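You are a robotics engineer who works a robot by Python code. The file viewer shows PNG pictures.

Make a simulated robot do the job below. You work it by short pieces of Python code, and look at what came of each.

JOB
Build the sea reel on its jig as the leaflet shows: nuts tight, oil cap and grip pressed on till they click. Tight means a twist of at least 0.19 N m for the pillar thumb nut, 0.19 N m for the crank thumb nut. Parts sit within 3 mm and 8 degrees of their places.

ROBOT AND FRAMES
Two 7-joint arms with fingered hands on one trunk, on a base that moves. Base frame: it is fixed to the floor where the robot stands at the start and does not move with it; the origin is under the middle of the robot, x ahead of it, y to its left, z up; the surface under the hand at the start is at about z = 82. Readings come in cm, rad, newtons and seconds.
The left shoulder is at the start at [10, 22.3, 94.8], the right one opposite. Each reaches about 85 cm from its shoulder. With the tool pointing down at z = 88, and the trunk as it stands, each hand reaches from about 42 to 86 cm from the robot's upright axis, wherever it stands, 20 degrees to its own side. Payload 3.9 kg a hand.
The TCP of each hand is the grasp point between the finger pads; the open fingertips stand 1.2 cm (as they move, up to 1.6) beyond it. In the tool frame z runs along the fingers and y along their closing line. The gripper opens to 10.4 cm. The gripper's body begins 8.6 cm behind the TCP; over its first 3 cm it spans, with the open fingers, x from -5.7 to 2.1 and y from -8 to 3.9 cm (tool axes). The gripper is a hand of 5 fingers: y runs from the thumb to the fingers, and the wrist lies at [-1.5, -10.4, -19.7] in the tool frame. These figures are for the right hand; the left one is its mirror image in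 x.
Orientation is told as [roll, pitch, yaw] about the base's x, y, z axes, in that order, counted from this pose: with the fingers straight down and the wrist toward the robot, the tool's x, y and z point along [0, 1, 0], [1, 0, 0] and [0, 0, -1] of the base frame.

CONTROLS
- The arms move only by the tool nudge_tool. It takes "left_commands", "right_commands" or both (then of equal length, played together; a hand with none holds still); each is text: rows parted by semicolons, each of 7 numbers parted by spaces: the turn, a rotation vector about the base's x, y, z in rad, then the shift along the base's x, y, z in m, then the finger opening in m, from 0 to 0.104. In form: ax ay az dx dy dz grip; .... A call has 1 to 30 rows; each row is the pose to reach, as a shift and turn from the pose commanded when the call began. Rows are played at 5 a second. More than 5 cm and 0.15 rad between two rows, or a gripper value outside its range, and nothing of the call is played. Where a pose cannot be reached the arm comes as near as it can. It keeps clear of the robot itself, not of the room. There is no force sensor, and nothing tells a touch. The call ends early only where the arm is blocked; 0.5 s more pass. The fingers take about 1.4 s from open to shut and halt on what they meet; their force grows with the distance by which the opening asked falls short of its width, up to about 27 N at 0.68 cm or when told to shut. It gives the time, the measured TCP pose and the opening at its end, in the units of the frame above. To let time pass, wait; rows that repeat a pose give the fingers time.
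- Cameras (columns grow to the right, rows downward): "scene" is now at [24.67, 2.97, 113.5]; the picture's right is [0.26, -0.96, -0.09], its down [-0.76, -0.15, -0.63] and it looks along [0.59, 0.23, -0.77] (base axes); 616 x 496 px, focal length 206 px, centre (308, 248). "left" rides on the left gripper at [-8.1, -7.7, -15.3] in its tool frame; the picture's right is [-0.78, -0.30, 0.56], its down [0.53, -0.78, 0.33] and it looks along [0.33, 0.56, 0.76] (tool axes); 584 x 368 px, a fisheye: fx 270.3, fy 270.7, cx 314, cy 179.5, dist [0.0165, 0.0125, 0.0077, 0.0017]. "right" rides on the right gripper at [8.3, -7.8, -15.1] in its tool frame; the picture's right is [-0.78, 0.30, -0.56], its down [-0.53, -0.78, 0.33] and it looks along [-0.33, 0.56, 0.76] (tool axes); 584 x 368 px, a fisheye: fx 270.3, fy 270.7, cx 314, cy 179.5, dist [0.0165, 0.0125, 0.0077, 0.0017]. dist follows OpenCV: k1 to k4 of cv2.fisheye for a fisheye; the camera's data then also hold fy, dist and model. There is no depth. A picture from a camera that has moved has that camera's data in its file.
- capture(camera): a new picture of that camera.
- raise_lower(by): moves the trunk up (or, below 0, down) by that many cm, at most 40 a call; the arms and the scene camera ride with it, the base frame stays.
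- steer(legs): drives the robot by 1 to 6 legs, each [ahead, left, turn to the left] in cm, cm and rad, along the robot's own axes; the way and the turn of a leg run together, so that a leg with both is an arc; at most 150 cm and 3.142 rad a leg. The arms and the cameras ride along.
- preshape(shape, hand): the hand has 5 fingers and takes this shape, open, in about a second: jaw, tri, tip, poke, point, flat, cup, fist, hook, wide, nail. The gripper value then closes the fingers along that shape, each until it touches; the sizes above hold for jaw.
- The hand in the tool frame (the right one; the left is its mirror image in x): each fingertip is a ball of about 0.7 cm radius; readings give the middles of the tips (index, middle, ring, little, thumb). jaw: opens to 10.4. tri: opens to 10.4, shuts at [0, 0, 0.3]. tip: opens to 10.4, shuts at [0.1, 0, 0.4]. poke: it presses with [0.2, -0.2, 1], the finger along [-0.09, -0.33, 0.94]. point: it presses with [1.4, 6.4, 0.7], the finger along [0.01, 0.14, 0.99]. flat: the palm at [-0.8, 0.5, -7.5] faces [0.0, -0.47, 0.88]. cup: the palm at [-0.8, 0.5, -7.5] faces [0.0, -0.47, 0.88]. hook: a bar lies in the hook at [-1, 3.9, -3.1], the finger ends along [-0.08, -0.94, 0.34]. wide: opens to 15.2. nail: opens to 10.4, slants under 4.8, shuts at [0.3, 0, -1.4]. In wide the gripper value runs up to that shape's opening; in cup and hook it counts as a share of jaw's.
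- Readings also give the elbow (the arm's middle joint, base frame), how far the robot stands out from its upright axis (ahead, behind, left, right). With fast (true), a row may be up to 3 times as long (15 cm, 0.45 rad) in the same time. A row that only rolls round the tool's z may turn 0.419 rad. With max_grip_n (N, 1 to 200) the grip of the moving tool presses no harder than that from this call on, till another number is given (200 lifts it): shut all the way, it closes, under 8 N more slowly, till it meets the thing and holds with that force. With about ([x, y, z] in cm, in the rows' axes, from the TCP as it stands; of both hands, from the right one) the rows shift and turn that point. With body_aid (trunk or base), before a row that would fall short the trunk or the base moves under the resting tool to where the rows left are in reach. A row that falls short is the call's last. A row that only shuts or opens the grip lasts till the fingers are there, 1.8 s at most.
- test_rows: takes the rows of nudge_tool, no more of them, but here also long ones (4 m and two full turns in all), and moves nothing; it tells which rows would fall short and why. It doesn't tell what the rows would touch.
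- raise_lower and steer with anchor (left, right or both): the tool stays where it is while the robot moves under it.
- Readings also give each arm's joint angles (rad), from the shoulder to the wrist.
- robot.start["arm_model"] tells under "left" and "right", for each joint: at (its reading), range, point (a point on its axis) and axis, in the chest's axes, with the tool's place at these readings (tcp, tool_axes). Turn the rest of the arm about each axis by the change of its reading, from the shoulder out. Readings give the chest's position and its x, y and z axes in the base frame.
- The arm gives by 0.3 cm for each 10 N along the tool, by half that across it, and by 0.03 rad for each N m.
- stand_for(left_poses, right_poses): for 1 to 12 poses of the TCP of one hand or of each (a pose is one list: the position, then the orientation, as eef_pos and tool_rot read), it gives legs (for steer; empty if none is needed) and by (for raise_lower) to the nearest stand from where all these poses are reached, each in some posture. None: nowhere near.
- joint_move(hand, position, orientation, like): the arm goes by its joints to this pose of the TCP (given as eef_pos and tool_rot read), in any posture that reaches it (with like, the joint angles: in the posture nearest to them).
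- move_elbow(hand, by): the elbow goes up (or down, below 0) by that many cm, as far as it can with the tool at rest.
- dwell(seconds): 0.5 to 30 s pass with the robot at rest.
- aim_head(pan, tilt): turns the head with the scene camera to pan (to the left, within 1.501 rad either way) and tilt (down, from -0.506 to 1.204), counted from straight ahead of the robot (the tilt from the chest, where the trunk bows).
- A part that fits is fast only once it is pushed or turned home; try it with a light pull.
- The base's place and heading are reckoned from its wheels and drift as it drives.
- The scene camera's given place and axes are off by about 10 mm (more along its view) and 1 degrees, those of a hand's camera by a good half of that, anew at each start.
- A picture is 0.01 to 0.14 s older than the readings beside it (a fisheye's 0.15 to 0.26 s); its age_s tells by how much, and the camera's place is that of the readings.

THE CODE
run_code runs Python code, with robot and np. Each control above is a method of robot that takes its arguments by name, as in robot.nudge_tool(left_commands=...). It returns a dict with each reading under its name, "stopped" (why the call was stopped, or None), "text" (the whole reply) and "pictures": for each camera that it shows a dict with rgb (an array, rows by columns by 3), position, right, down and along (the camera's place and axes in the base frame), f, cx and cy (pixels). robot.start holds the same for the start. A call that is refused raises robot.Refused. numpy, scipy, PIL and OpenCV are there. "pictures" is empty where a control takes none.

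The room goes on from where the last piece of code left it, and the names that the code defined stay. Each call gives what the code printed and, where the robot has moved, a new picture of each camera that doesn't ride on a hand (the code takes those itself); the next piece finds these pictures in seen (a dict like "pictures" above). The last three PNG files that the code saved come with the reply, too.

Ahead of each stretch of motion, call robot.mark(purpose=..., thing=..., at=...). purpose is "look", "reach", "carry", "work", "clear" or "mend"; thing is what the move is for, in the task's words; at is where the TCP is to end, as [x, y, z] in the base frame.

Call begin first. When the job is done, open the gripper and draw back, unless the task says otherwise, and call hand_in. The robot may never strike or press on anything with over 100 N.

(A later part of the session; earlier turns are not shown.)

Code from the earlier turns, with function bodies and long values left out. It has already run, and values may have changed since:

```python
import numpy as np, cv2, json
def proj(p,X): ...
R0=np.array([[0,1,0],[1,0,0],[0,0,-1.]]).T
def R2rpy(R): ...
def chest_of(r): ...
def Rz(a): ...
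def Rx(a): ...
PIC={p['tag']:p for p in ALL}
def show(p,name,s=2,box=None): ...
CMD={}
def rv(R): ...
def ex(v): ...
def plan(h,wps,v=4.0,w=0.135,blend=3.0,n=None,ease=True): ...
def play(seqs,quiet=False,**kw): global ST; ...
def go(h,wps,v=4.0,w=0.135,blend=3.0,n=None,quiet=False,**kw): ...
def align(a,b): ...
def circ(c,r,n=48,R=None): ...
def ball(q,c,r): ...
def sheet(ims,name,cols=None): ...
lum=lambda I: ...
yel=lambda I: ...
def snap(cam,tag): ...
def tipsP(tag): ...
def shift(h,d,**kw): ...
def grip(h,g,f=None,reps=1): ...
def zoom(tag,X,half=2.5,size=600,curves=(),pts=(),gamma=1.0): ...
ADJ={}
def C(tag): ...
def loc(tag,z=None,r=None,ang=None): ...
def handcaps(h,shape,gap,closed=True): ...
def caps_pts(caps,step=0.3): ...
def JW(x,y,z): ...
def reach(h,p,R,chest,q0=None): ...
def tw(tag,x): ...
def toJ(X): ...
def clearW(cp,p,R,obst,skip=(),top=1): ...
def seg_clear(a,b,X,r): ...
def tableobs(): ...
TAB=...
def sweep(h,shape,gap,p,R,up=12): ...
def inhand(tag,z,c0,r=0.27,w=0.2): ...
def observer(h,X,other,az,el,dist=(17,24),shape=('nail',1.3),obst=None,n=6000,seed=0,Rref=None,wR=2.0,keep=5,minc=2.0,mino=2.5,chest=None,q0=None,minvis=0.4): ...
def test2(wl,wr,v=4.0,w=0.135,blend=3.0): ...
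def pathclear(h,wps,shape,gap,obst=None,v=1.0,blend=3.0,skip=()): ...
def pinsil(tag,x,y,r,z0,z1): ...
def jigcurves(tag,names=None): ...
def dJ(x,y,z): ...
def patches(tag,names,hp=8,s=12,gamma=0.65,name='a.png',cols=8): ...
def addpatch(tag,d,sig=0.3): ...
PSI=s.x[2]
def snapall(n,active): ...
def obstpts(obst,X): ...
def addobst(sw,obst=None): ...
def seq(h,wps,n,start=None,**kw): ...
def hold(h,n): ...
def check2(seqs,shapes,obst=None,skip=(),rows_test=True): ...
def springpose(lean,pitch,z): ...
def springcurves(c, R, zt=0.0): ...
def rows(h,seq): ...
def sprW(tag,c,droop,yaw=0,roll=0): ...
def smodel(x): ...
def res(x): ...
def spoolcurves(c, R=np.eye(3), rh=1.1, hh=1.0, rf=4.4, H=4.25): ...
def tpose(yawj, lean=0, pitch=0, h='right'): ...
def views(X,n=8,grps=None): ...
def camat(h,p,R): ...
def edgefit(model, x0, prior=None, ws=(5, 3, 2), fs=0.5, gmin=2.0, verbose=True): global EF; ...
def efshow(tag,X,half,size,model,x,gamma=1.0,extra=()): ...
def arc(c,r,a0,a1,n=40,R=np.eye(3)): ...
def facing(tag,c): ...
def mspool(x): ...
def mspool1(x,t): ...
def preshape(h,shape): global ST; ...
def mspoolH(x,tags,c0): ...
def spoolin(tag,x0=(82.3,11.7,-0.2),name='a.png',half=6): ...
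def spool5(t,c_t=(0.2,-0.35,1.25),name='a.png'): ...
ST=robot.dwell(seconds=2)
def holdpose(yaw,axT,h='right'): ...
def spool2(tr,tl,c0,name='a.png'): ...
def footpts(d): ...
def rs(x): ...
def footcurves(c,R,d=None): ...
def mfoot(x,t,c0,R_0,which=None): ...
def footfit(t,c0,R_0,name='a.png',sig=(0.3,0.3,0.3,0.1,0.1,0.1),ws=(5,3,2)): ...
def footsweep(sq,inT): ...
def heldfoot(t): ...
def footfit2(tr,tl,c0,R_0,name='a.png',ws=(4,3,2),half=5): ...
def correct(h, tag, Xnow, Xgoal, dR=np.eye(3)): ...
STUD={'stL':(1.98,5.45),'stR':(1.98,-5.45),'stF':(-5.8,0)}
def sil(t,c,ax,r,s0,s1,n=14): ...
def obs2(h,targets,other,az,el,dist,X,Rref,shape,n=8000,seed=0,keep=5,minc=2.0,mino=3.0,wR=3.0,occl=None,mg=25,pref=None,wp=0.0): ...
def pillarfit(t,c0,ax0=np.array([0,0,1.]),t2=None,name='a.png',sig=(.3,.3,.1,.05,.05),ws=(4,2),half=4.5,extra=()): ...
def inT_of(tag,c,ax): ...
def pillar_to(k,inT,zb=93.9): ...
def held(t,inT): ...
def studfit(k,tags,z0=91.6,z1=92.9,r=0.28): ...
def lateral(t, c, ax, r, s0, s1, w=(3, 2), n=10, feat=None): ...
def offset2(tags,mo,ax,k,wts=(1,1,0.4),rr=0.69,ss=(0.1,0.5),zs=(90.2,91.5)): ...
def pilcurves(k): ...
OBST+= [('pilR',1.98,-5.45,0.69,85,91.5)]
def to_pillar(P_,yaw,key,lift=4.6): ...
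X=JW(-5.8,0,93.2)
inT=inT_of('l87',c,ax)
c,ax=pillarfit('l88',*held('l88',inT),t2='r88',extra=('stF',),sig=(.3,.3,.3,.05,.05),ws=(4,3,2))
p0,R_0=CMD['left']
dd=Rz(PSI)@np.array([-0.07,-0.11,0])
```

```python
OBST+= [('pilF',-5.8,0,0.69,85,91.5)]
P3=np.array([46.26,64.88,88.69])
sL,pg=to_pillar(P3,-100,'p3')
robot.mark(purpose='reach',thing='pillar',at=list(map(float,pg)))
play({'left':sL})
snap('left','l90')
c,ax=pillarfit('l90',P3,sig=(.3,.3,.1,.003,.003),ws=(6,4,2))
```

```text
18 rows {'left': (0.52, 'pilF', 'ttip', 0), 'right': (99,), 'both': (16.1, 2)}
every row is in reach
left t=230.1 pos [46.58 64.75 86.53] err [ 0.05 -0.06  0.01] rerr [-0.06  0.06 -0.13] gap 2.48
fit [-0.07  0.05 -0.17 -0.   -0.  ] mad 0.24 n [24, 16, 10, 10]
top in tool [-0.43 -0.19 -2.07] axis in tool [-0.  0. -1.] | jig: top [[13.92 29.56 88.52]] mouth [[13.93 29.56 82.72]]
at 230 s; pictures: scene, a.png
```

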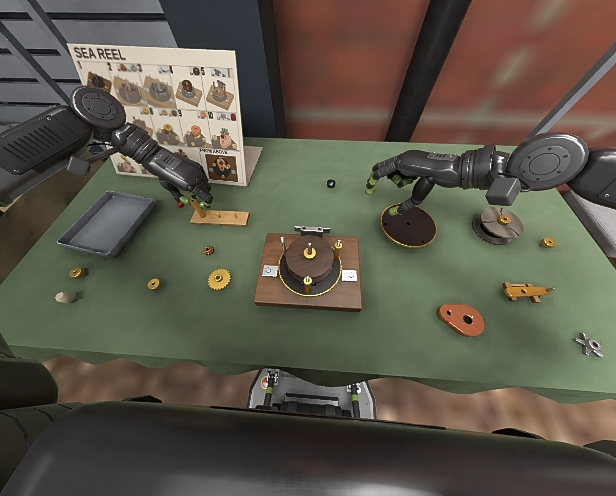

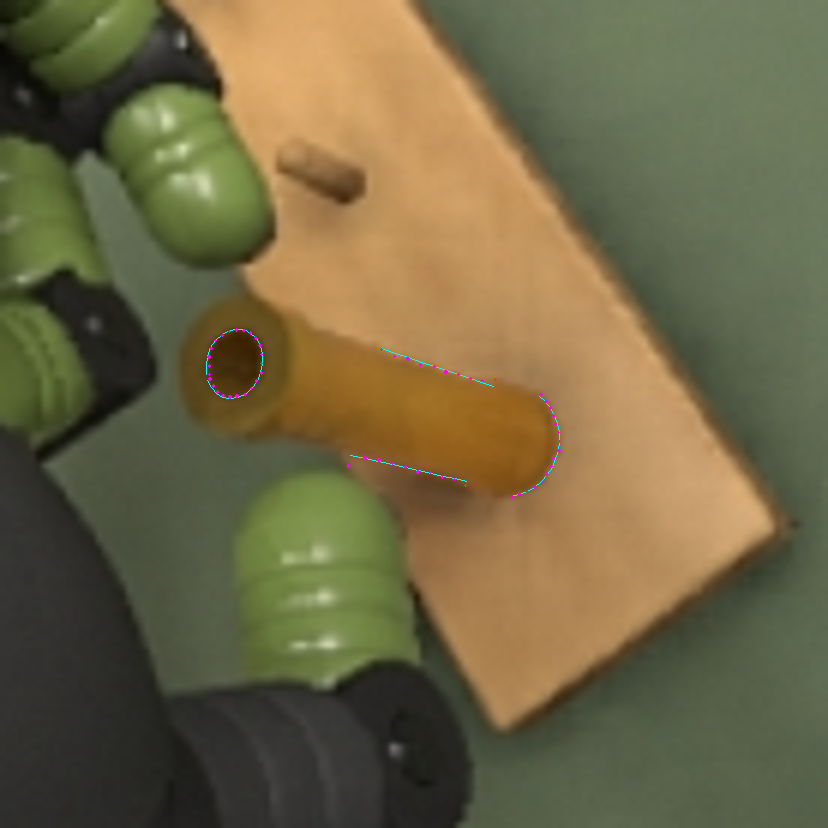

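```python
p0,R_0=CMD['left']
play({'left':[(p0+R_0@np.array([-0.14,-0.1,0.08]),R_0,2.5)]})
grip('left',0,6,reps=2)
robot.mark(purpose='carry',thing='pillar',at=list(map(float,JW(1.98,5.45,90.0))))
shift('left',[0,0,3.6],v=0.9)
snap('left','l91')
c,ax=pillarfit('l91',tw('l91',[-0.3,-0.06,-2.12]),ws=(7,4,2),name=None)
inT=inT_of('l91',c,ax); TAB.pop('p3',None); TAB['rack1']=((47.7,56),2.2,85);TAB['rack2']=((47,60.5),2.2,85);TAB['rack3']=((46.3,64.9),2.2,85)
assert 0.55<ST['left_finger_gap']<1.2 and abs(inT[0][2]+2.15)<0.3
sL=pillar_to('stL',inT,zb=93.7)
play({'left':sL})
snapall(92,'left'); loc('l92'); loc('r92')
c,ax=pillarfit('l92',*held('l92',inT),t2='r92',extra=('stL',),sig=(.3,.3,.15,.05,.05))
d=offset2(['l92','r92','s92'],c-5.8*ax,ax,'stL',zs=(90.8,91.9))
```

```text
left t=230.7 pos [46.36 64.9  86.32] err [-0.03 -0.01 -0.12] rerr [-0.06 -0.06 -0.13] gap 2.48
left t=232.4 pos [46.37 64.86 86.32] err [-0.02 -0.05 -0.12] rerr [-0.06 -0.06 -0.13] gap 0.84
tips [-0.4, 0.93, -1.37] [-0.25, -1.32, -1.64]
left t=234.2 pos [46.46 64.95 90.13] err [0.07 0.04 0.09] rerr [-0.06 -0.06 -0.13] gap 0.79
fit [ 0.17 -0.04  0.02  0.05  0.01] mad 0.19 n [24, 16, 9, 8]
top in tool [-0.13 -0.03 -2.14] axis in tool [ 0.02  0.05 -1.  ] | jig: top [[14.09 29.51 92.23]] mouth [[14.05 29.79 86.44]]
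(1.23, 'rack3', 'part')
11 rows {'left': (5.0, 'spindle', 'imid', 10), 'right': (99,), 'both': (16.9, 10)}
every row is in reach
left t=236.8 pos [38.57 38.95 97.41] err [ 0.03 -0.18  0.04] rerr [-0.06 -0.15 -0.16] gap 0.79
l92 adj [-0.04  0.12  0.  ] r 6.61 rms 0.026 n 110
r92 adj [ 0.03 -0.08  0.  ] r 6.57 rms 0.019 n 122
fit [-0.01  0.04  0.07 -0.    0.01] mad 0.33 n [23, 13, 2, 7, 11, 14, 11]
top in tool [-0.13 -0.07 -2.21] axis in tool [ 0.02  0.05 -1.  ] | jig: top [[ 2.06  5.45 99.57]] mouth [[ 2.03  5.44 93.77]]
l92 dir [-0.53 -0.85] off 0.328 r 0.76 0.32 n 20 17
r92 dir [ 1.   -0.01] off 0.021 r 0.66 0.23 n 20 19
s92 dir [ 0.31 -0.95] off 0.253 r 0.61 0.22 n 20 13
offset in jig [ 0.   -0.37]
at 237 s; pictures: scene, a.png
```

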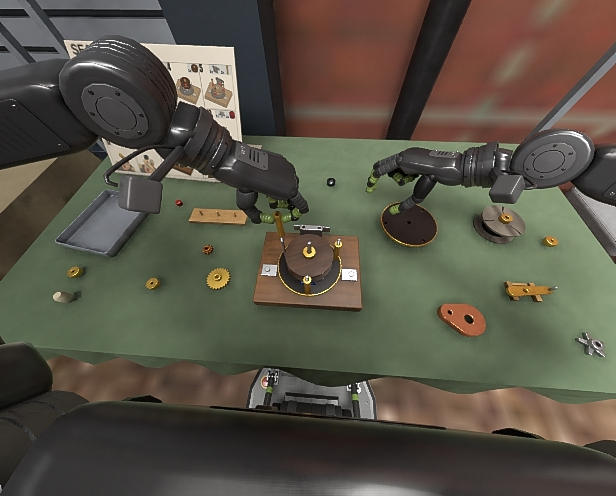

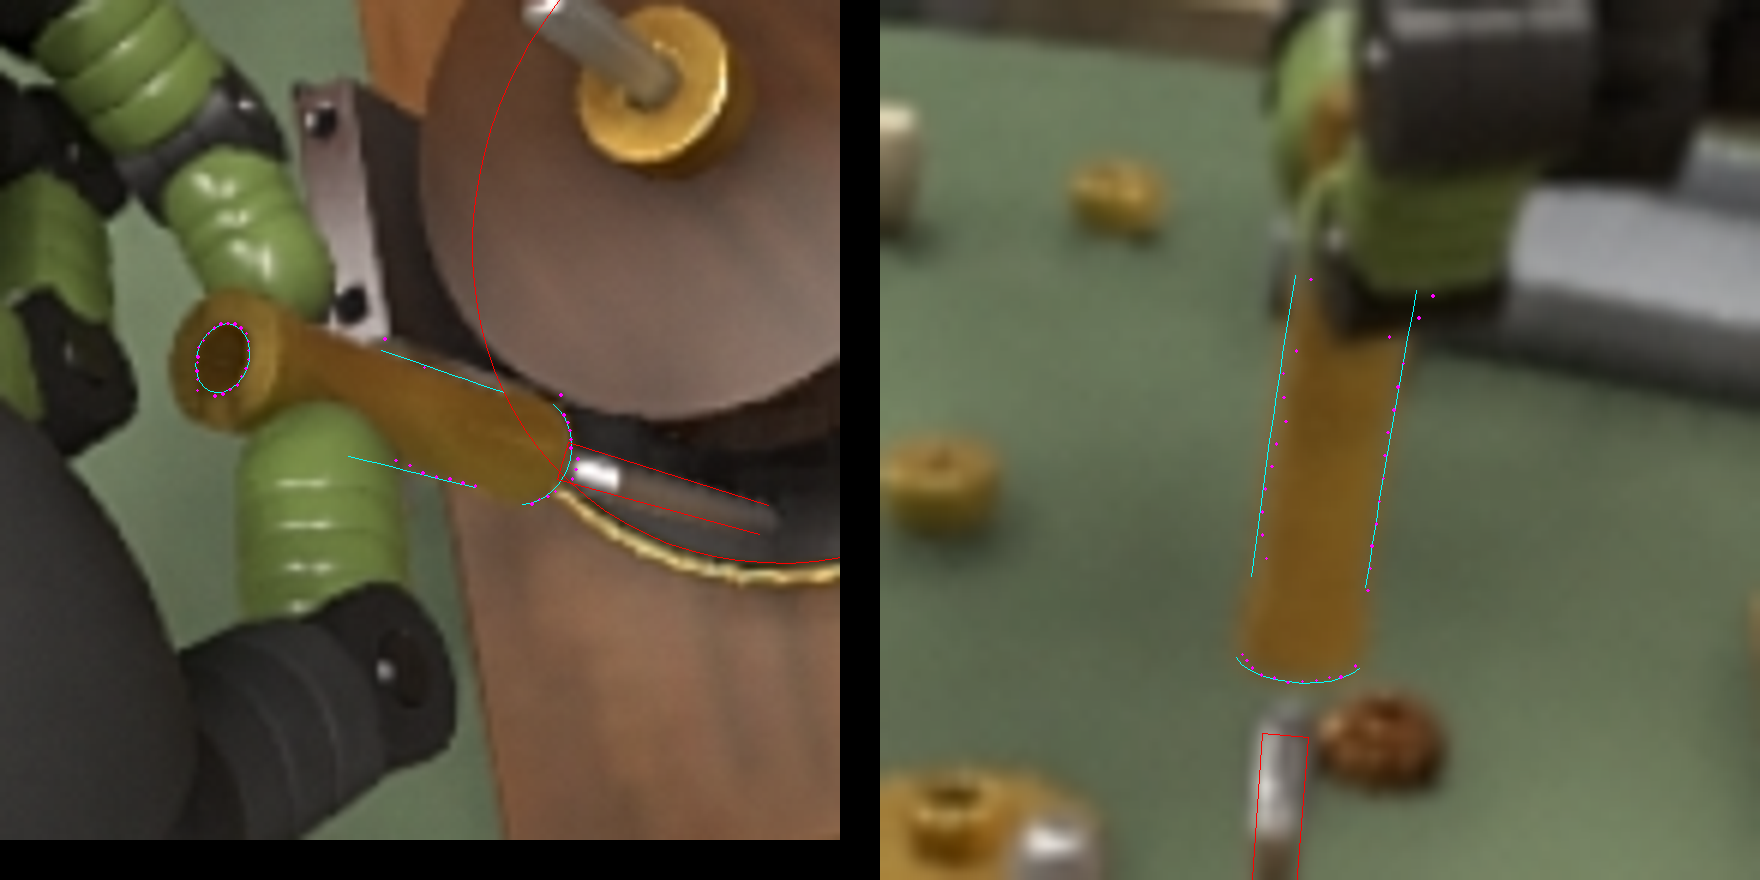

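```python
inT=inT_of('l92',c,ax)
p0,R_0=CMD['left']; dd=Rz(PSI)@np.array([-0.02,0.25,0])
play({'left':[(p0+dd*0.7+[0,0,-0.15],R_0,0),(p0+dd+[0,0,-0.3],R_0,0)]})
snapall(93,'left'); loc('l93'); loc('r93')
c,ax=pillarfit('l93',*held('l93',inT),t2='r93',extra=('stL',),sig=(.3,.3,.15,.05,.05),name=None)
d=offset2(['l93','r93','s93'],c-5.8*ax,ax,'stL',zs=(90.8,91.9))
X=JW(1.98,5.45,93.2); sheet([zoom(t,X,1.8,600,gamma=.8) for t in('r93','l93','s93')],'b.png',3)
```

```text
left t=237.7 pos [38.57 39.27 97.15] err [ 0.1  -0.11  0.08] rerr [-0.22 -0.2  -0.22] gap 0.78
l93 adj [-0.01 -0.04  0.  ] r 6.59 rms 0.026 n 106
r93 adj [ 0.02 -0.03  0.  ] r 6.55 rms 0.030 n 124
fit [-0.03  0.01  0.01 -0.01 -0.01] mad 0.33 n [24, 15, 10, 8, 7, 12, 12]
top in tool [-0.15 -0.08 -2.22] axis in tool [ 0.02  0.04 -1.  ] | jig: top [[ 1.99  5.61 99.34]] mouth [[ 1.99  5.53 93.54]]
l93 dir [-0.54 -0.84] off 0.021 r 0.79 0.11 n 19 13
r93 dir [ 1.   -0.01] off 0.054 r 0.63 0.24 n 20 17
s93 dir [ 0.32 -0.95] off -0.041 r 0.57 0.24 n 19 12
offset in jig [ 0.04 -0.03]
at 238 s; pictures: scene, b.png
```

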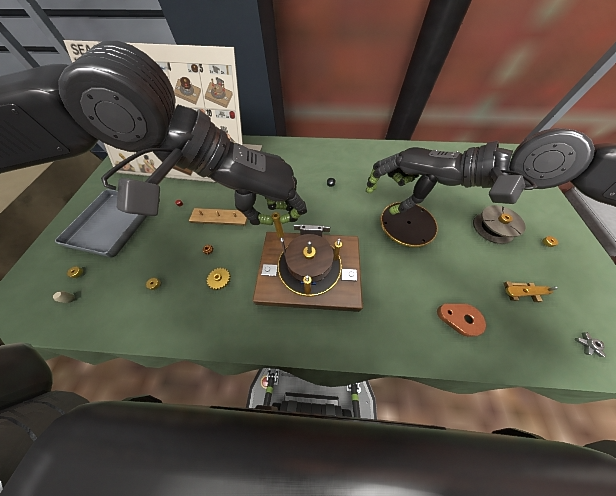

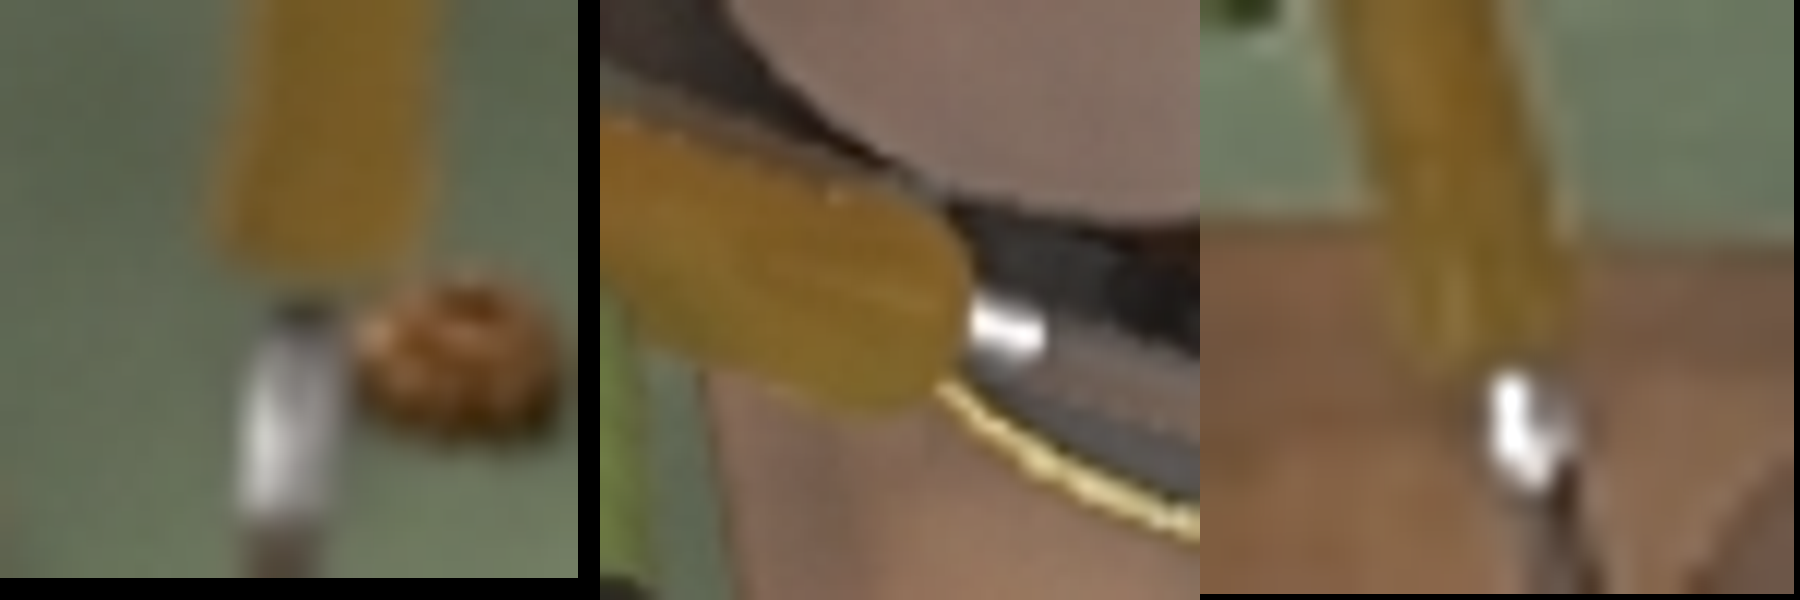

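```python
inT=inT_of('l93',c,ax)
p0,R_0=CMD['left']; dd=Rz(PSI)@np.array([-0.04,-0.02,0])
play({'left':[(p0+dd+[0,0,-0.2],R_0,0),(p0+dd+[0,0,-0.5],R_0,0),(p0+dd+[0,0,-0.85],R_0,0)]})
snapall(94,'left'); loc('l94'); loc('r94')
c,ax=pillarfit('l94',*held('l94',inT),t2='r94',extra=('stL',),sig=(.3,.3,.3,.05,.05),ws=(4,3,2))
```

```text
left t=238.7 pos [38.67 39.15 96.01] err [ 0.23 -0.2  -0.21] rerr [-0.22 -0.2  -0.22] gap 0.78
l94 adj [ 0.01 -0.06  0.  ] r 6.52 rms 0.025 n 103
r94 adj [-0.02  0.02  0.  ] r 6.55 rms 0.020 n 124
fit [-0.23  0.1   0.22 -0.02 -0.02] mad 0.36 n [23, 15, 3, 7, 12, 13, 9]
top in tool [-0.33 -0.24 -2.45] axis in tool [ 0.01  0.01 -1.  ] | jig: top [[ 1.82  5.59 98.53]] mouth [[ 1.92  5.4  92.73]]
at 239 s; pictures: scene, a.png
```

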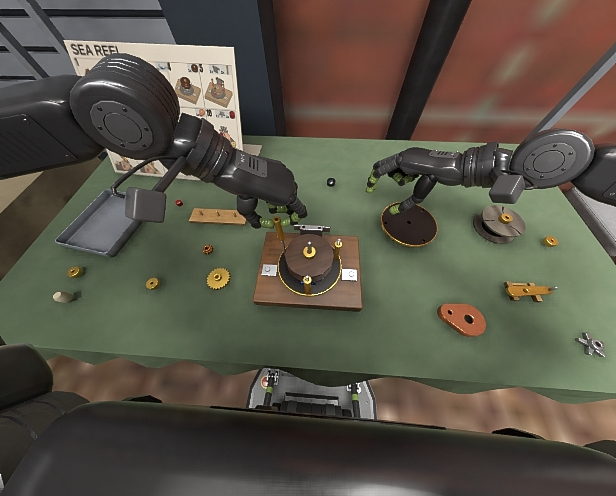

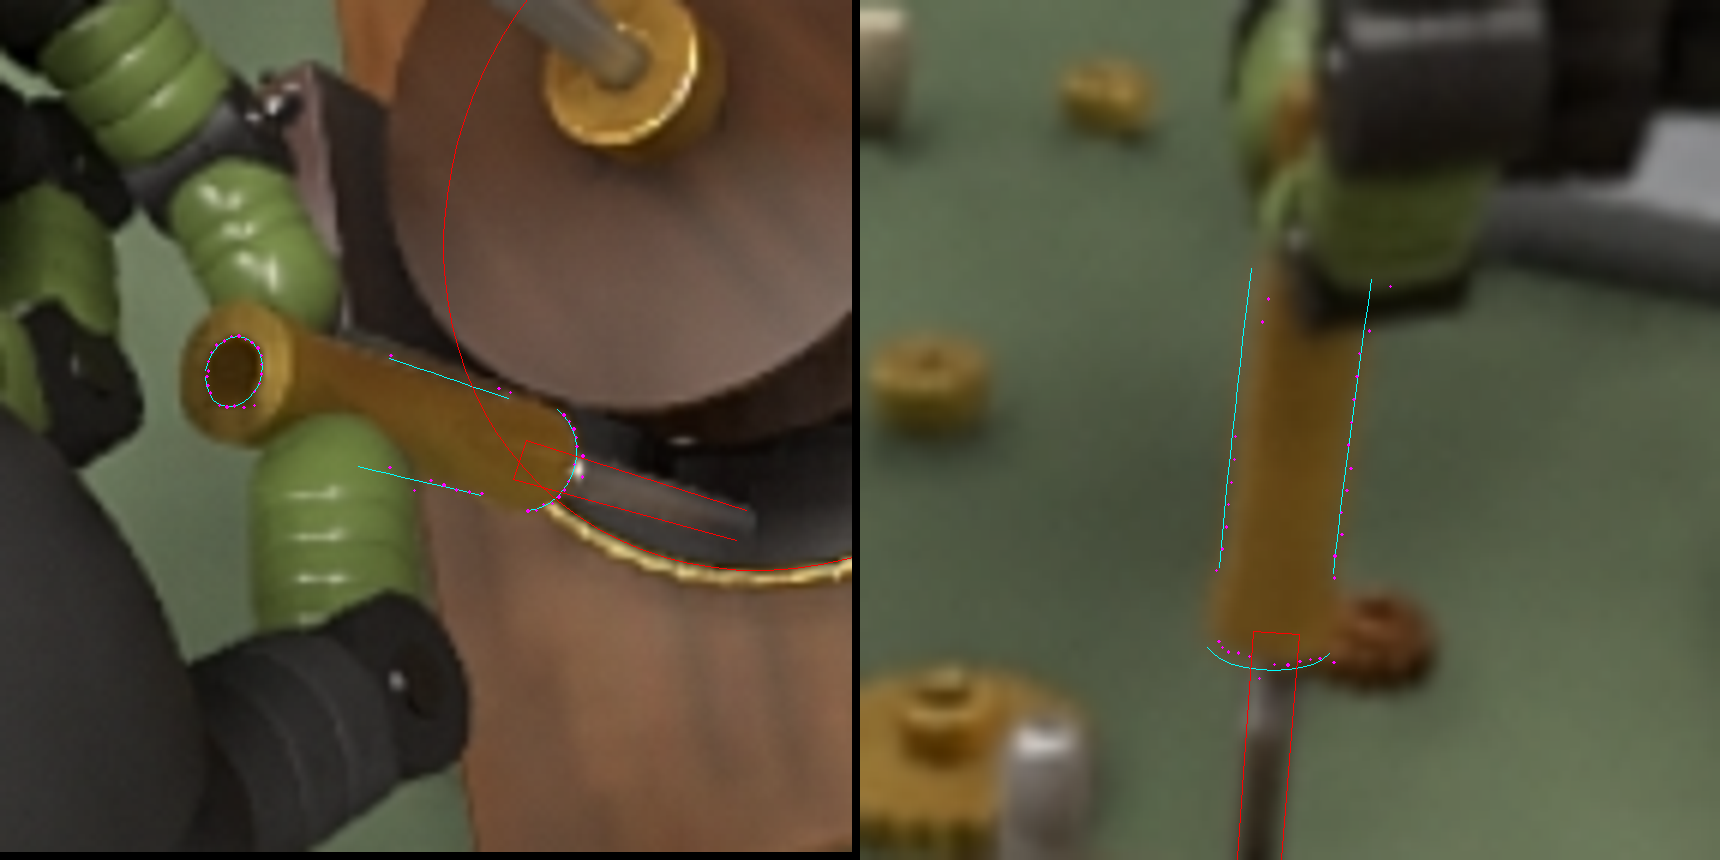

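```python
p0,R_0=CMD['left']; dd=Rz(PSI)@np.array([0.03,-0.08,0])
go('left',[(p0+dd+[0,0,-1.5],),(p0+dd+[0,0,-6.2],)],v=0.8,blend=0.5)
robot.mark(purpose='clear',thing='pillar',at=list(map(float,CMD['left'][0]+[0,0,4])))
grip('left',2.3)
snapall(95,'left'); loc('l95'); loc('r95')
OBST+= [('pilL',1.98,5.45,0.69,85,91.5)]
sheet([zoom('r95',JW(0,0,89),9,800,gamma=.8,curves=pilcurves('stF')+pilcurves('stR')+pilcurves('stL')),zoom('l95',JW(1.98,5.45,89),5,800,gamma=.8,curves=pilcurves('stL'))],'a.png')
def platecurves(c,R,post=(3.4,0.35,4.4),th=0.75):
    out=[circ(c,6.8,72,R),circ(c-R[:,2]*th,6.8,72,R),circ(c,0.45,16,R)]+[circ(c+R@[sx,sy,0],0.35,16,R) for sx,sy in STUD.values()]
    out+=[circ(c+R@[post[0],0,z],post[1],12,R) for z in(0,post[2])]
    return [(k,'cyan') for k in out]
Tc=np.array([54.98,12.15,84.0]); TR=Rz(np.radians(34.7))
sheet([zoom(t,Tc+[0,0,1],8.5,800,curves=platecurves(Tc,TR)) for t in('r95','l48')],'b.png')
```

```text
left t=241.0 pos [38.63 39.18 89.99] err [ 0.15 -0.09 -0.03] rerr [-0.09 -0.22 -0.22] gap 0.78
left t=242.6 pos [38.6  39.2  89.97] err [ 0.12 -0.07 -0.05] rerr [-0.15 -0.24 -0.22] gap 2.23
tips [-0.29, 1.9, -1.38] [-0.33, -1.86, -1.54]
l95 adj [-0.04 -0.06  0.  ] r 6.59 rms 0.028 n 110
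r95 adj [-0.    0.07  0.  ] r 6.53 rms 0.020 n 124
at 243 s; pictures: scene, a.png, b.png
```

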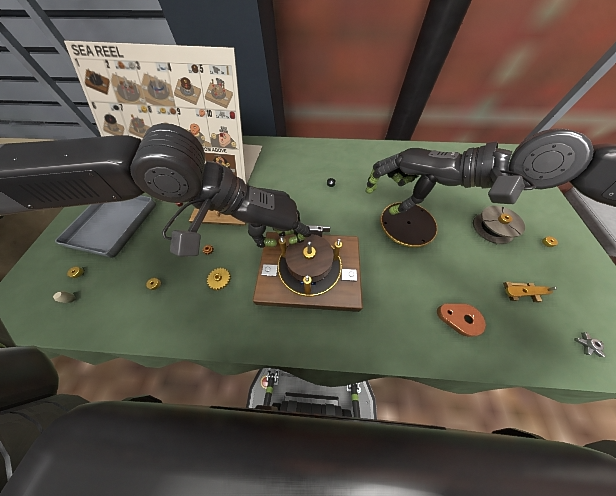

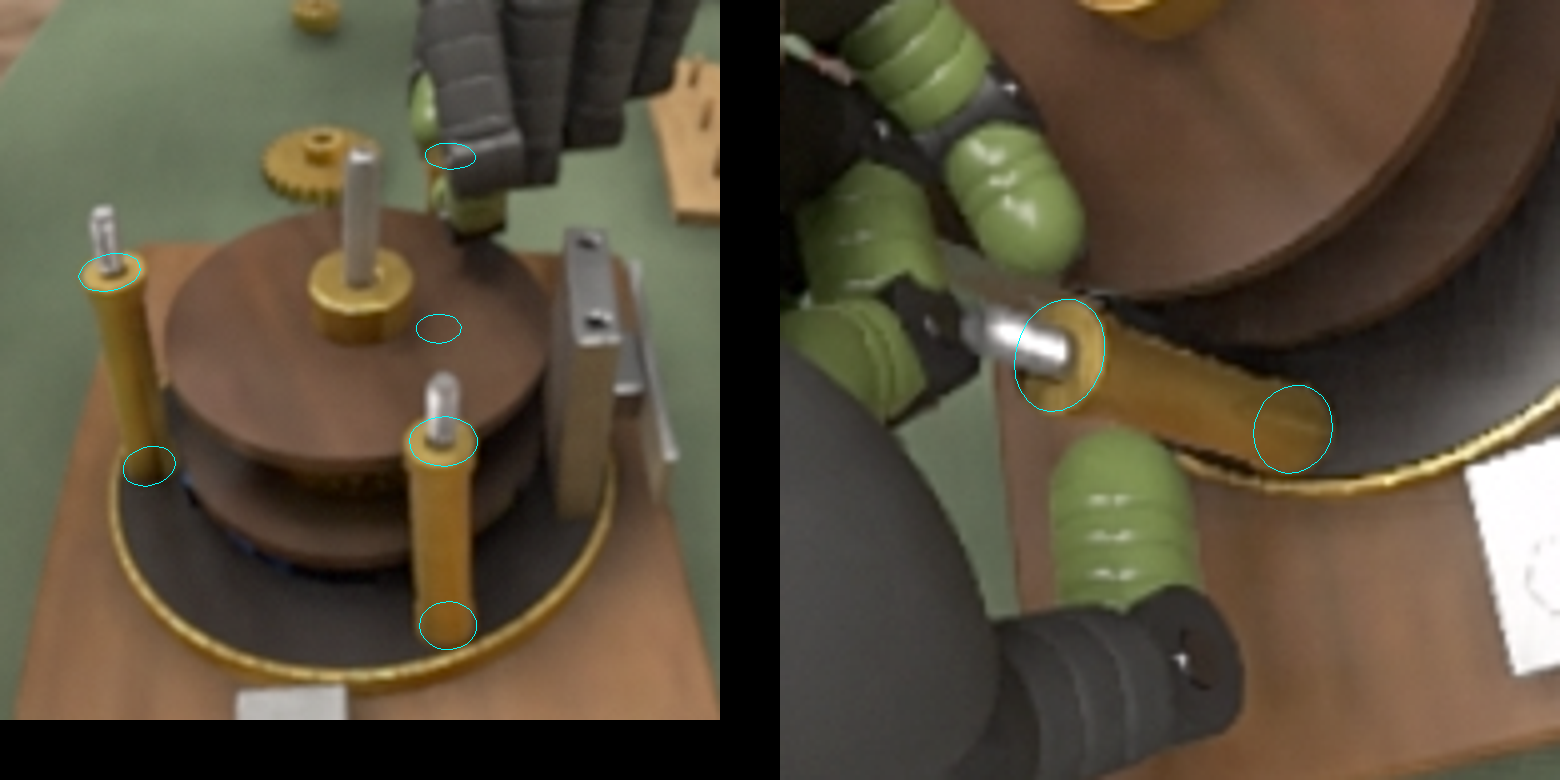

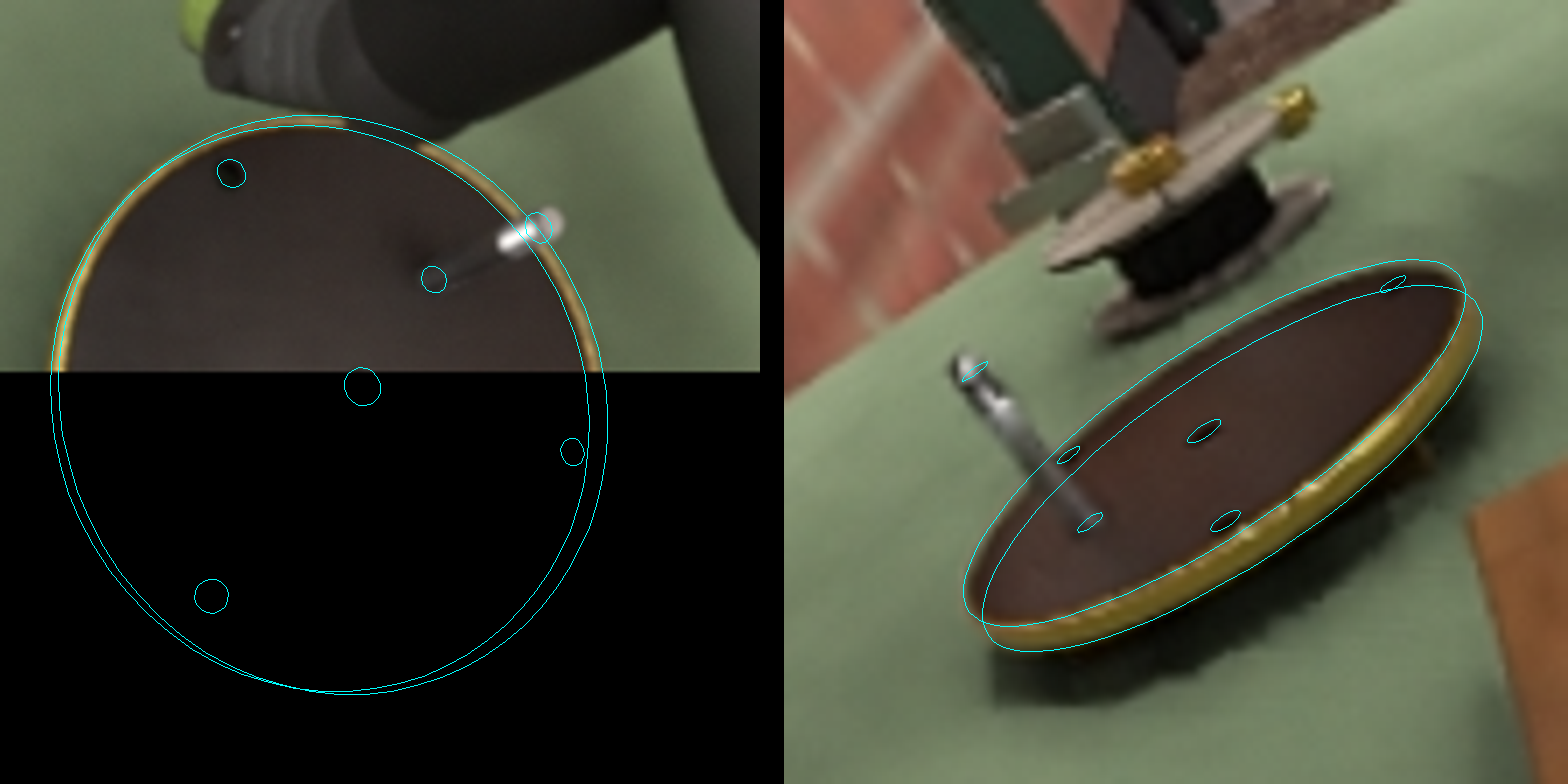

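```python
def platepose(c,R,pitch=13.0):
    # c: middle of the plate's top face; R: plate frame (x toward the post)
    Rt=R@R0@Rx(-np.radians(pitch))
    th=c+R@np.array([2.23,0,0.92]); fi=c+R@np.array([7.45,0,-0.42])
    return (th+fi)/2-Rt@np.array([0.0,-0.04,0.36]),Rt
pg,Rg=platepose(Tc,TR); print(pg,R2rpy(Rg),TR.T@Rg[:,1],TR.T@Rg[:,2])
ch=chest_of(ST)
print(reach('right',pg,Rg,ch))
pj,Rj=platepose(JW(0,0,92.3),Rz(PSI))
for dz in(0,3.5): print(reach('right',pj+[0,0,dz],Rj,ch))
print([clearW(caps_pts(handcaps('right','tri',g)),pj,Rj,OBST,top=3) for g in (3.9,5.2)])
sw=sweep('right','tri',4,pj,Rj,up=5)
disc=np.vstack([arc(JW(0,0,z),6.0,0,330,12) for z in(92,96)]); 
other=(np.vstack([sw[0],disc]),np.r_[sw[1],np.full(len(disc),1.5)])
T_=np.array([JW(x_,y_,z) for x_,y_ in((-7,0),(7.5,0),(0,7),(0,-7)) for z in (91,97)]+[JW(0,6,86)])
ob=obs2('left',T_,other,(60,125),(10,24),(20,27),JW(0,0,94),tpose(-90,0,h='left'),('nail',2.3),n=12000,pref=np.array([30,58,88.]),wp=0.2,mg=15)
```

```text
[58.92 14.88 84.61] [ 0.   -0.23  0.61] [0.97 0.   0.22] [ 0.22  0.   -0.97]
(array([ 2.08,  1.04, -2.19,  2.1 ,  0.75, -0.59,  1.12]), np.float64(0.009314178001144226))
(array([ 2.13,  0.15, -1.75,  2.28,  1.07, -1.69,  2.14]), np.float64(0.0005530424579990226))
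(array([ 2.29,  0.16, -1.74,  2.26,  1.21, -1.6 ,  2.12]), np.float64(0.0006864342792808031))
[[(-0.65, 'spindle', 'tprox'), (0.34, 'hub', 'ttip'), (0.83, 'spool', 'ttip')], [(-1.14, 'spindle', 'tprox'), (-0.24, 'hub', 'ttip'), (0.69, 'spool', 'ttip')]]
{'fov': 6403, 'obst': 73, 'own': 4118, 'other': 343} 718
[43.44 44.5  88.74] [-0.32 -0.43 -0.88] {'az': 93, 'el': 19, 'D': 20.5, 'px': (426, 79), 'c': (3.76, 'board', 'ttip'), 'dmin': 4.2, 'rot': 40} [ 1.57  1.22 -1.6   2.06  2.35 -0.56 -0.71] [ 14.02  80.11 104.84]
[47.36 42.37 89.62] [-0.38 -0.43 -1.14] {'az': 72, 'el': 21, 'D': 21.3, 'px': (446, 94), 'c': (4.54, 'blade', 'itip'), 'dmin': 5.1, 'rot': 34} [ 1.55  0.95 -1.51  1.71  2.53 -0.93 -0.91] [ 22.29  76.7  103.5 ]
[50.   40.58 92.53] [-0.16 -0.55 -1.32] {'az': 69, 'el': 23, 'D': 21.0, 'px': (469, 101), 'c': (6.63, 'blade', 'ttip'), 'dmin': 5.1, 'rot': 33} [ 1.53  0.89 -1.41  1.67  2.54 -0.91 -1.1 ] [ 23.71  75.77 102.98]
[49.29 40.1  92.71] [-0.09 -0.55 -1.43] {'az': 69, 'el': 23, 'D': 21.0, 'px': (449, 100), 'c': (6.13, 'blade', 'ttip'), 'dmin': 3.7, 'rot': 32} [ 1.54  0.88 -1.41  1.68  2.54 -0.95 -1.16] [ 24.17  75.5  103.14]
[43.98 44.67 91.71] [-0.06 -0.45 -1.32] {'az': 89, 'el': 21, 'D': 23.1, 'px': (383, 90), 'c': (5.88, 'blade', 'imid'), 'dmin': 3.1, 'rot': 26} [ 1.61  1.14 -1.5   1.95  2.44 -0.83 -1.05] [ 16.72  79.34 105.24]
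at 243 s; pictures: none, as the robot has not moved
```

```python
def platepose(c,R,pitch=13.0):
    Rt=R@R0@Rx(np.radians(pitch))
    th=c+R@np.array([2.23,0,0.92]); fi=c+R@np.array([7.45,0,-0.42])
    return (th+fi)/2-Rt@np.array([0.0,-0.04,0.36]),Rt
pg,Rg=platepose(Tc,TR); print(pg,R2rpy(Rg),TR.T@Rg[:,1],TR.T@Rg[:,2])
print(reach('right',pg,Rg,ch))
pj,Rj=platepose(JW(0,0,92.3),Rz(PSI))
for dz in(0,3.5): print(reach('right',pj+[0,0,dz],Rj,ch))
print([clearW(caps_pts(handcaps('right','tri',g)),pj,Rj,OBST,top=3) for g in (3.9,5.2)])
q=camat('right',pj+[0,0,3.2],Rj); print(toJ(q['position']),proj(q,np.array([JW(x_,y_,95.5) for x_,y_ in list(STUD.values())+[(0,0),(0,6.8),(0,-6.8)]])))
sw=sweep('right','tri',4,pj,Rj,up=5)
other=(np.vstack([sw[0],disc]),np.r_[sw[1],np.full(len(disc),1.5)])
ob=obs2('left',T_,other,(75,125),(8,20),(20,27),JW(0,0,94),tpose(-90,0,h='left'),('nail',2.3),n=12000,pref=np.array([30,58,88.]),wp=0.3,mg=15)
```

```text
[59.06 14.97 84.59] [0.   0.23 0.61] [ 0.97  0.   -0.22] [-0.22 -0.   -0.97]
(array([ 2.27,  0.7 , -2.36,  1.8 ,  1.68, -0.73,  0.56]), np.float64(0.0036229196087396013))
(array([ 2.44,  0.17, -2.  ,  2.02,  1.7 , -1.11,  1.75]), np.float64(0.00016760447920131065))
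(array([ 2.54,  0.17, -2.  ,  1.98,  1.83, -1.11,  1.66]), np.float64(8.028266816556278e-05))
[[(0.64, 'foot', 'mtip'), (0.65, 'foot', 'itip'), (0.67, 'spindle', 'ttip')], [(0.15, 'spindle', 'ttip'), (1.18, 'hub', 'ttip'), (1.22, 'foot', 'itip')]]
[[  1.23   7.67 113.06]] [[212.7  230.81]
 [339.29 296.7 ]
 [233.39 366.03]
 [269.39 294.37]
 [179.19 247.15]
 [341.51 324.2 ]]
{'fov': 6407, 'obst': 82, 'own': 4119, 'other': 450} 597
[46.21 43.73 90.1 ] [-0.3  -0.54 -1.01] {'az': 84, 'el': 18, 'D': 21.3, 'px': (446, 94), 'c': (4.87, 'board', 'tprox'), 'dmin': 5.1, 'rot': 39} [ 1.48  1.12 -1.48  1.91  2.55 -0.68 -0.98] [ 16.87  79.12 103.18]
[43.21 45.37 86.46] [-0.58 -0.28 -0.84] {'az': 81, 'el': 17, 'D': 21.7, 'px': (441, 71), 'c': (2.25, 'board', 'ttip'), 'dmin': 5.7, 'rot': 45} [ 1.56  1.13 -1.63  1.88  2.47 -0.78 -0.66] [ 16.88  79.21 104.12]
[46.14 44.18 89.61] [-0.29 -0.45 -1.25] {'az': 76, 'el': 18, 'D': 23.1, 'px': (410, 80), 'c': (4.81, 'blade', 'imid'), 'dmin': 4.6, 'rot': 31} [ 1.55  0.99 -1.5   1.72  2.55 -0.99 -1.04] [ 20.95  77.44 103.69]
[36.55 46.95 88.91] [-0.2 -0.4 -1. ] {'az': 109, 'el': 16, 'D': 24.8, 'px': (335, 77), 'c': (4.37, 'pilL', 'imid'), 'dmin': 3.2, 'rot': 33} [ 1.65  1.44 -1.66  2.26  2.29 -0.63 -0.79] [  7.04  81.1  106.16]
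[37.46 48.61 88.24] [-0.35 -0.33 -1.11] {'az': 97, 'el': 16, 'D': 26.4, 'px': (332, 67), 'c': (4.71, 'gear', 'tprox'), 'dmin': 4.8, 'rot': 31} [ 1.62  1.31 -1.62  2.03  2.46 -0.92 -0.9 ] [ 11.4   80.68 105.65]
at 243 s; pictures: none, as the robot has not moved
```

```python
po,Ro,_=ob[4]
p0,R_0=CMD['left']
s1=plan('left',[(p0+[0,0,3.6],R_0,2.3)],v=1.4,ease=False)
sL=s1+seq('left',[(p0+[-0.3,3.5,4.0],ex(0.2*rv(Ro@R_0.T))@R_0,2.5),(po+[0,-0.5,2.0],Ro,3.2),(po,Ro,3.2)],None,start=s1[-1],v=2.2,w=0.1,blend=1.5)
sR=plan('right',[(pg+[-1,1,7.5],ex(0.85*rv(Rg@CMD['right'][1].T))@CMD['right'][1],5.3),(pg+[0,0,5.5],Rg,5.3),(pg+[0,0,2.0],Rg,5.3)],n=len(sL),v=2.5,w=0.12,blend=1.2)
TAB['plate']=((54.98,12.15),6.8,84.0); TAB['post']=(tuple((Tc+TR@[3.4,0,0])[:2]),0.4,88.7)
check2({'left':sL,'right':sR},{'left':('nail',2.3),'right':('tri',5.3)})
robot.mark(purpose='reach',thing='top plate',at=list(map(float,pg)))
play({'left':sL,'right':sR})
snapall(96,'right'); loc('l96'); print(ST['right_fingertips'])
zoom('r96',Tc+[0,0,1],8.5,1000,curves=platecurves(Tc,TR,(3.4,.37,4.6))).save('a.png'); show(PIC['l96'],'b.png',2)
```

```text
11 rows {'left': (0.45, 'pilL', 'itip', 0), 'right': (0.61, 'post', 'ttip', 9), 'both': (15.9, 0)}
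every row is in reach
left t=245.5 pos [37.52 48.49 88.27] err [ 0.06 -0.12  0.03] rerr [ 0.05 -0.22 -0.09] gap 3.1
right t=245.5 pos [59.   14.96 86.49] err [-0.06 -0.01 -0.1 ] rerr [-0.03  0.34  0.1 ] gap 5.19
l96 adj [0.05 0.14 0.  ] r 6.59 rms 0.031 n 123
[[0.9, 3.34, 0.49], [-0.94, 3.35, 0.48], [-2.51, -0.65, -5.49], [-3.66, -0.8, -6.03], [0.03, -3.35, 0.33]]
at 245 s; pictures: scene, a.png, b.png
```

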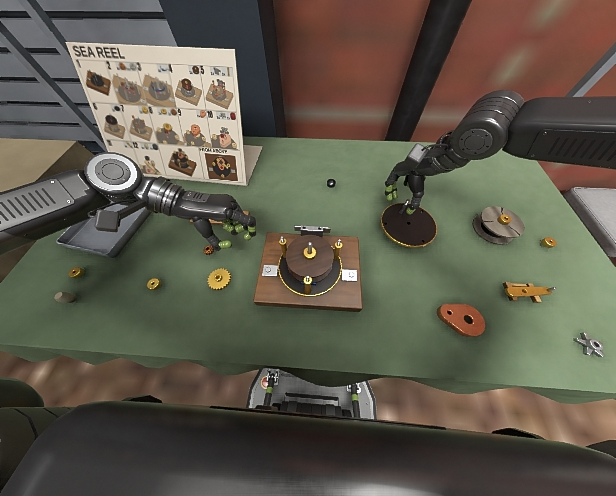

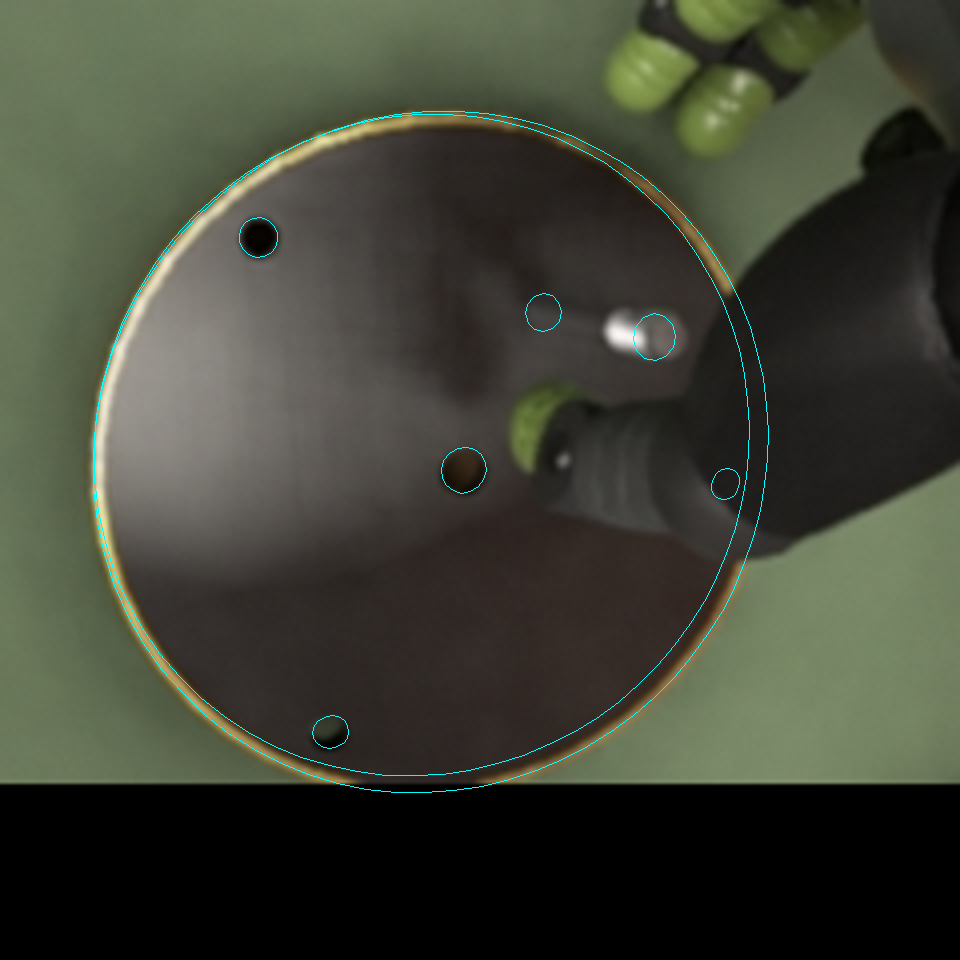

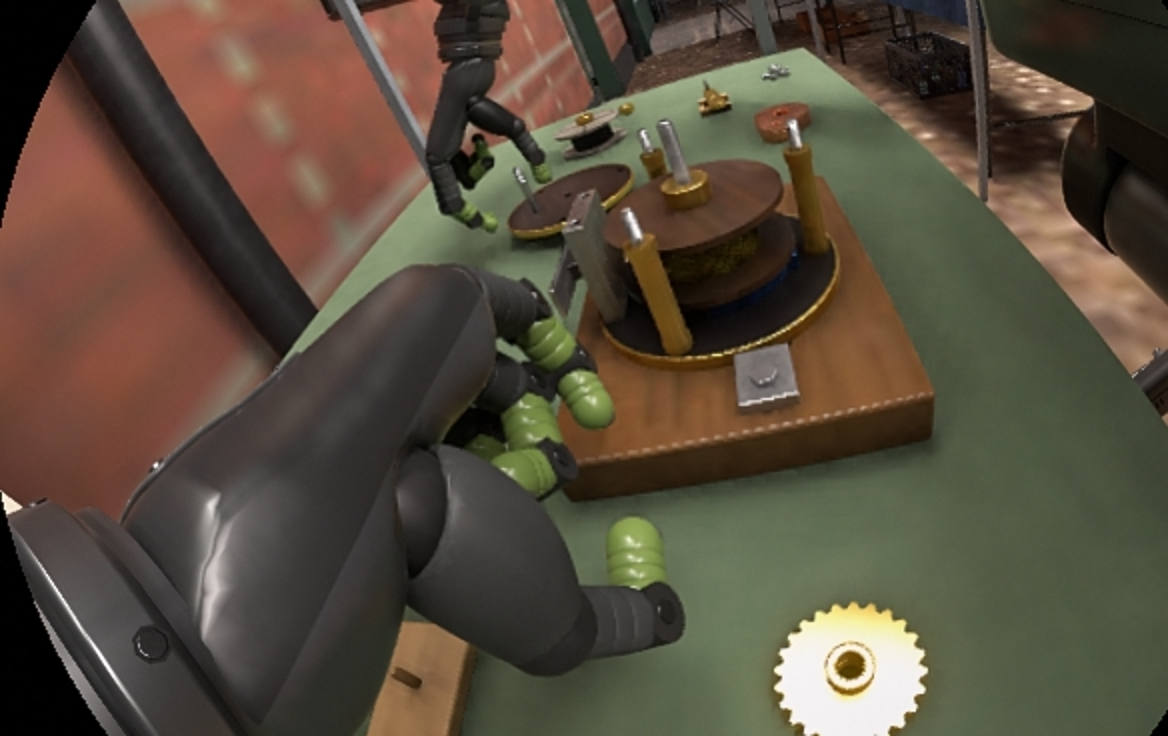

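```python
RPT=6.57
def platefit(tr,c0,R_0,tl=None,name='a.png',sig=(.3,.3,.15,.05,.05,.03),ws=(4,2),half=8.5,extra=()):
    def m(x):
        c=c0+x[:3]; R=ex(x[3:6])@R_0; t=tr
        out=[(t,arc(c,RPT,30,190,60,R),yel,1),(t,arc(c,RPT,225,265,16,R),yel,1),(t,arc(c,RPT,-35,-22,6,R),yel,1),(t,circ(c,0.46,20,R),lum,1)]+[(t,circ(c+R@[*STUD[k],0],0.36,20,R),lum,1) for k in('stL','stF')]
        if tl:
            t=tl; a=facing(t,c)-np.degrees(np.arctan2(R[1,0],R[0,0]))
            out+=[(t,arc(c-R[:,2]*0.78,6.8,a-62,a+62,50,R),yel,-1),(t,arc(c,RPT,a-60,a+60,40,R),yel,1)]
        return out
    x=edgefit(m,np.zeros(6),prior=lambda x:x/np.array(sig),ws=ws,gmin=1.5)
    c=c0+x[:3]; R=ex(x[3:6])@R_0; pm,Rm=PIC[tr]['tool']
    print('centre',c,'in tool',Rm.T@(c-pm-ADJ.get(tr,0)),'jig',toJ(c),'rot in jig',np.degrees(rv(Rz(-PSI)@R)))
    if name: sheet([efshow(t,c,half,900,m,x,extra=(jigcurves(t,extra) if extra else [])) for t in(tr,tl) if t],name)
    return c,R
c,R=platefit('r96',Tc,TR,sig=(.3,.3,.1,.002,.002,.03),name=None)
Tc96,TR96=c,R
pg,Rg=platepose(c,R); pm=PIC['r96']['tool'][0]
tgt=CMD['right'][0]+pg-pm; print(tgt-CMD['right'][0])
go('right',[(tgt,Rg,4.9)],v=0.7)
snapall(97,'right'); loc('l97')
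c,R=platefit('r97',c,R,sig=(.3,.3,.15,.002,.002,.03),name=None)
tp=tipsP('r97')[[0,1,4]]; print('tips in plate frame',(tp-c)@R)
balls=lambda t:[(ball(C(t),p_,r_) if False else circ(p_,r_,24,align(np.array([0,0,1.]),(C(t)['position']-p_)/np.linalg.norm(C(t)['position']-p_))),'yellow') for p_,r_ in zip(tp,(.7,.7,.8))]
sheet([zoom(t,c+R@[4.5,0,0.5],5,850,curves=platecurves(c,R,(3.4,.37,4.7))+balls(t),gamma=.8) for t in('r97','l97')],'a.png')
```

```text
fit [-0.03 -0.02  0.01  0.    0.   -0.  ] mad 0.19 n [54, 16, 4, 21, 21, 12]
centre [54.95 12.13 84.01] in tool [-0.14 -4.29  3.57] jig [[ 13.96 -23.96  84.01]] rot in jig [ 0.04  0.02 25.07]
[ 0.06 -0.16 -1.9 ]
right t=246.5 pos [59.07 14.84 84.59] err [-0.05  0.03 -0.1 ] rerr [-0.12  0.4   0.35] gap 4.89
l97 adj [0.02 0.13 0.  ] r 6.61 rms 0.027 n 128
fit [ 0.03 -0.01 -0.3   0.    0.   -0.  ] mad 0.20 n [50, 13, 2, 20, 21, 2]
centre [54.97 12.12 83.71] in tool [ 0.05 -4.69  1.89] jig [[ 13.99 -23.97  83.71]] rot in jig [ 0.08  0.04 24.95]
tips in plate frame [[ 7.94  0.83 -0.38]
 [ 7.9  -0.87 -0.37]
 [ 1.82 -0.07  1.19]]
at 247 s; pictures: scene, a.png
```

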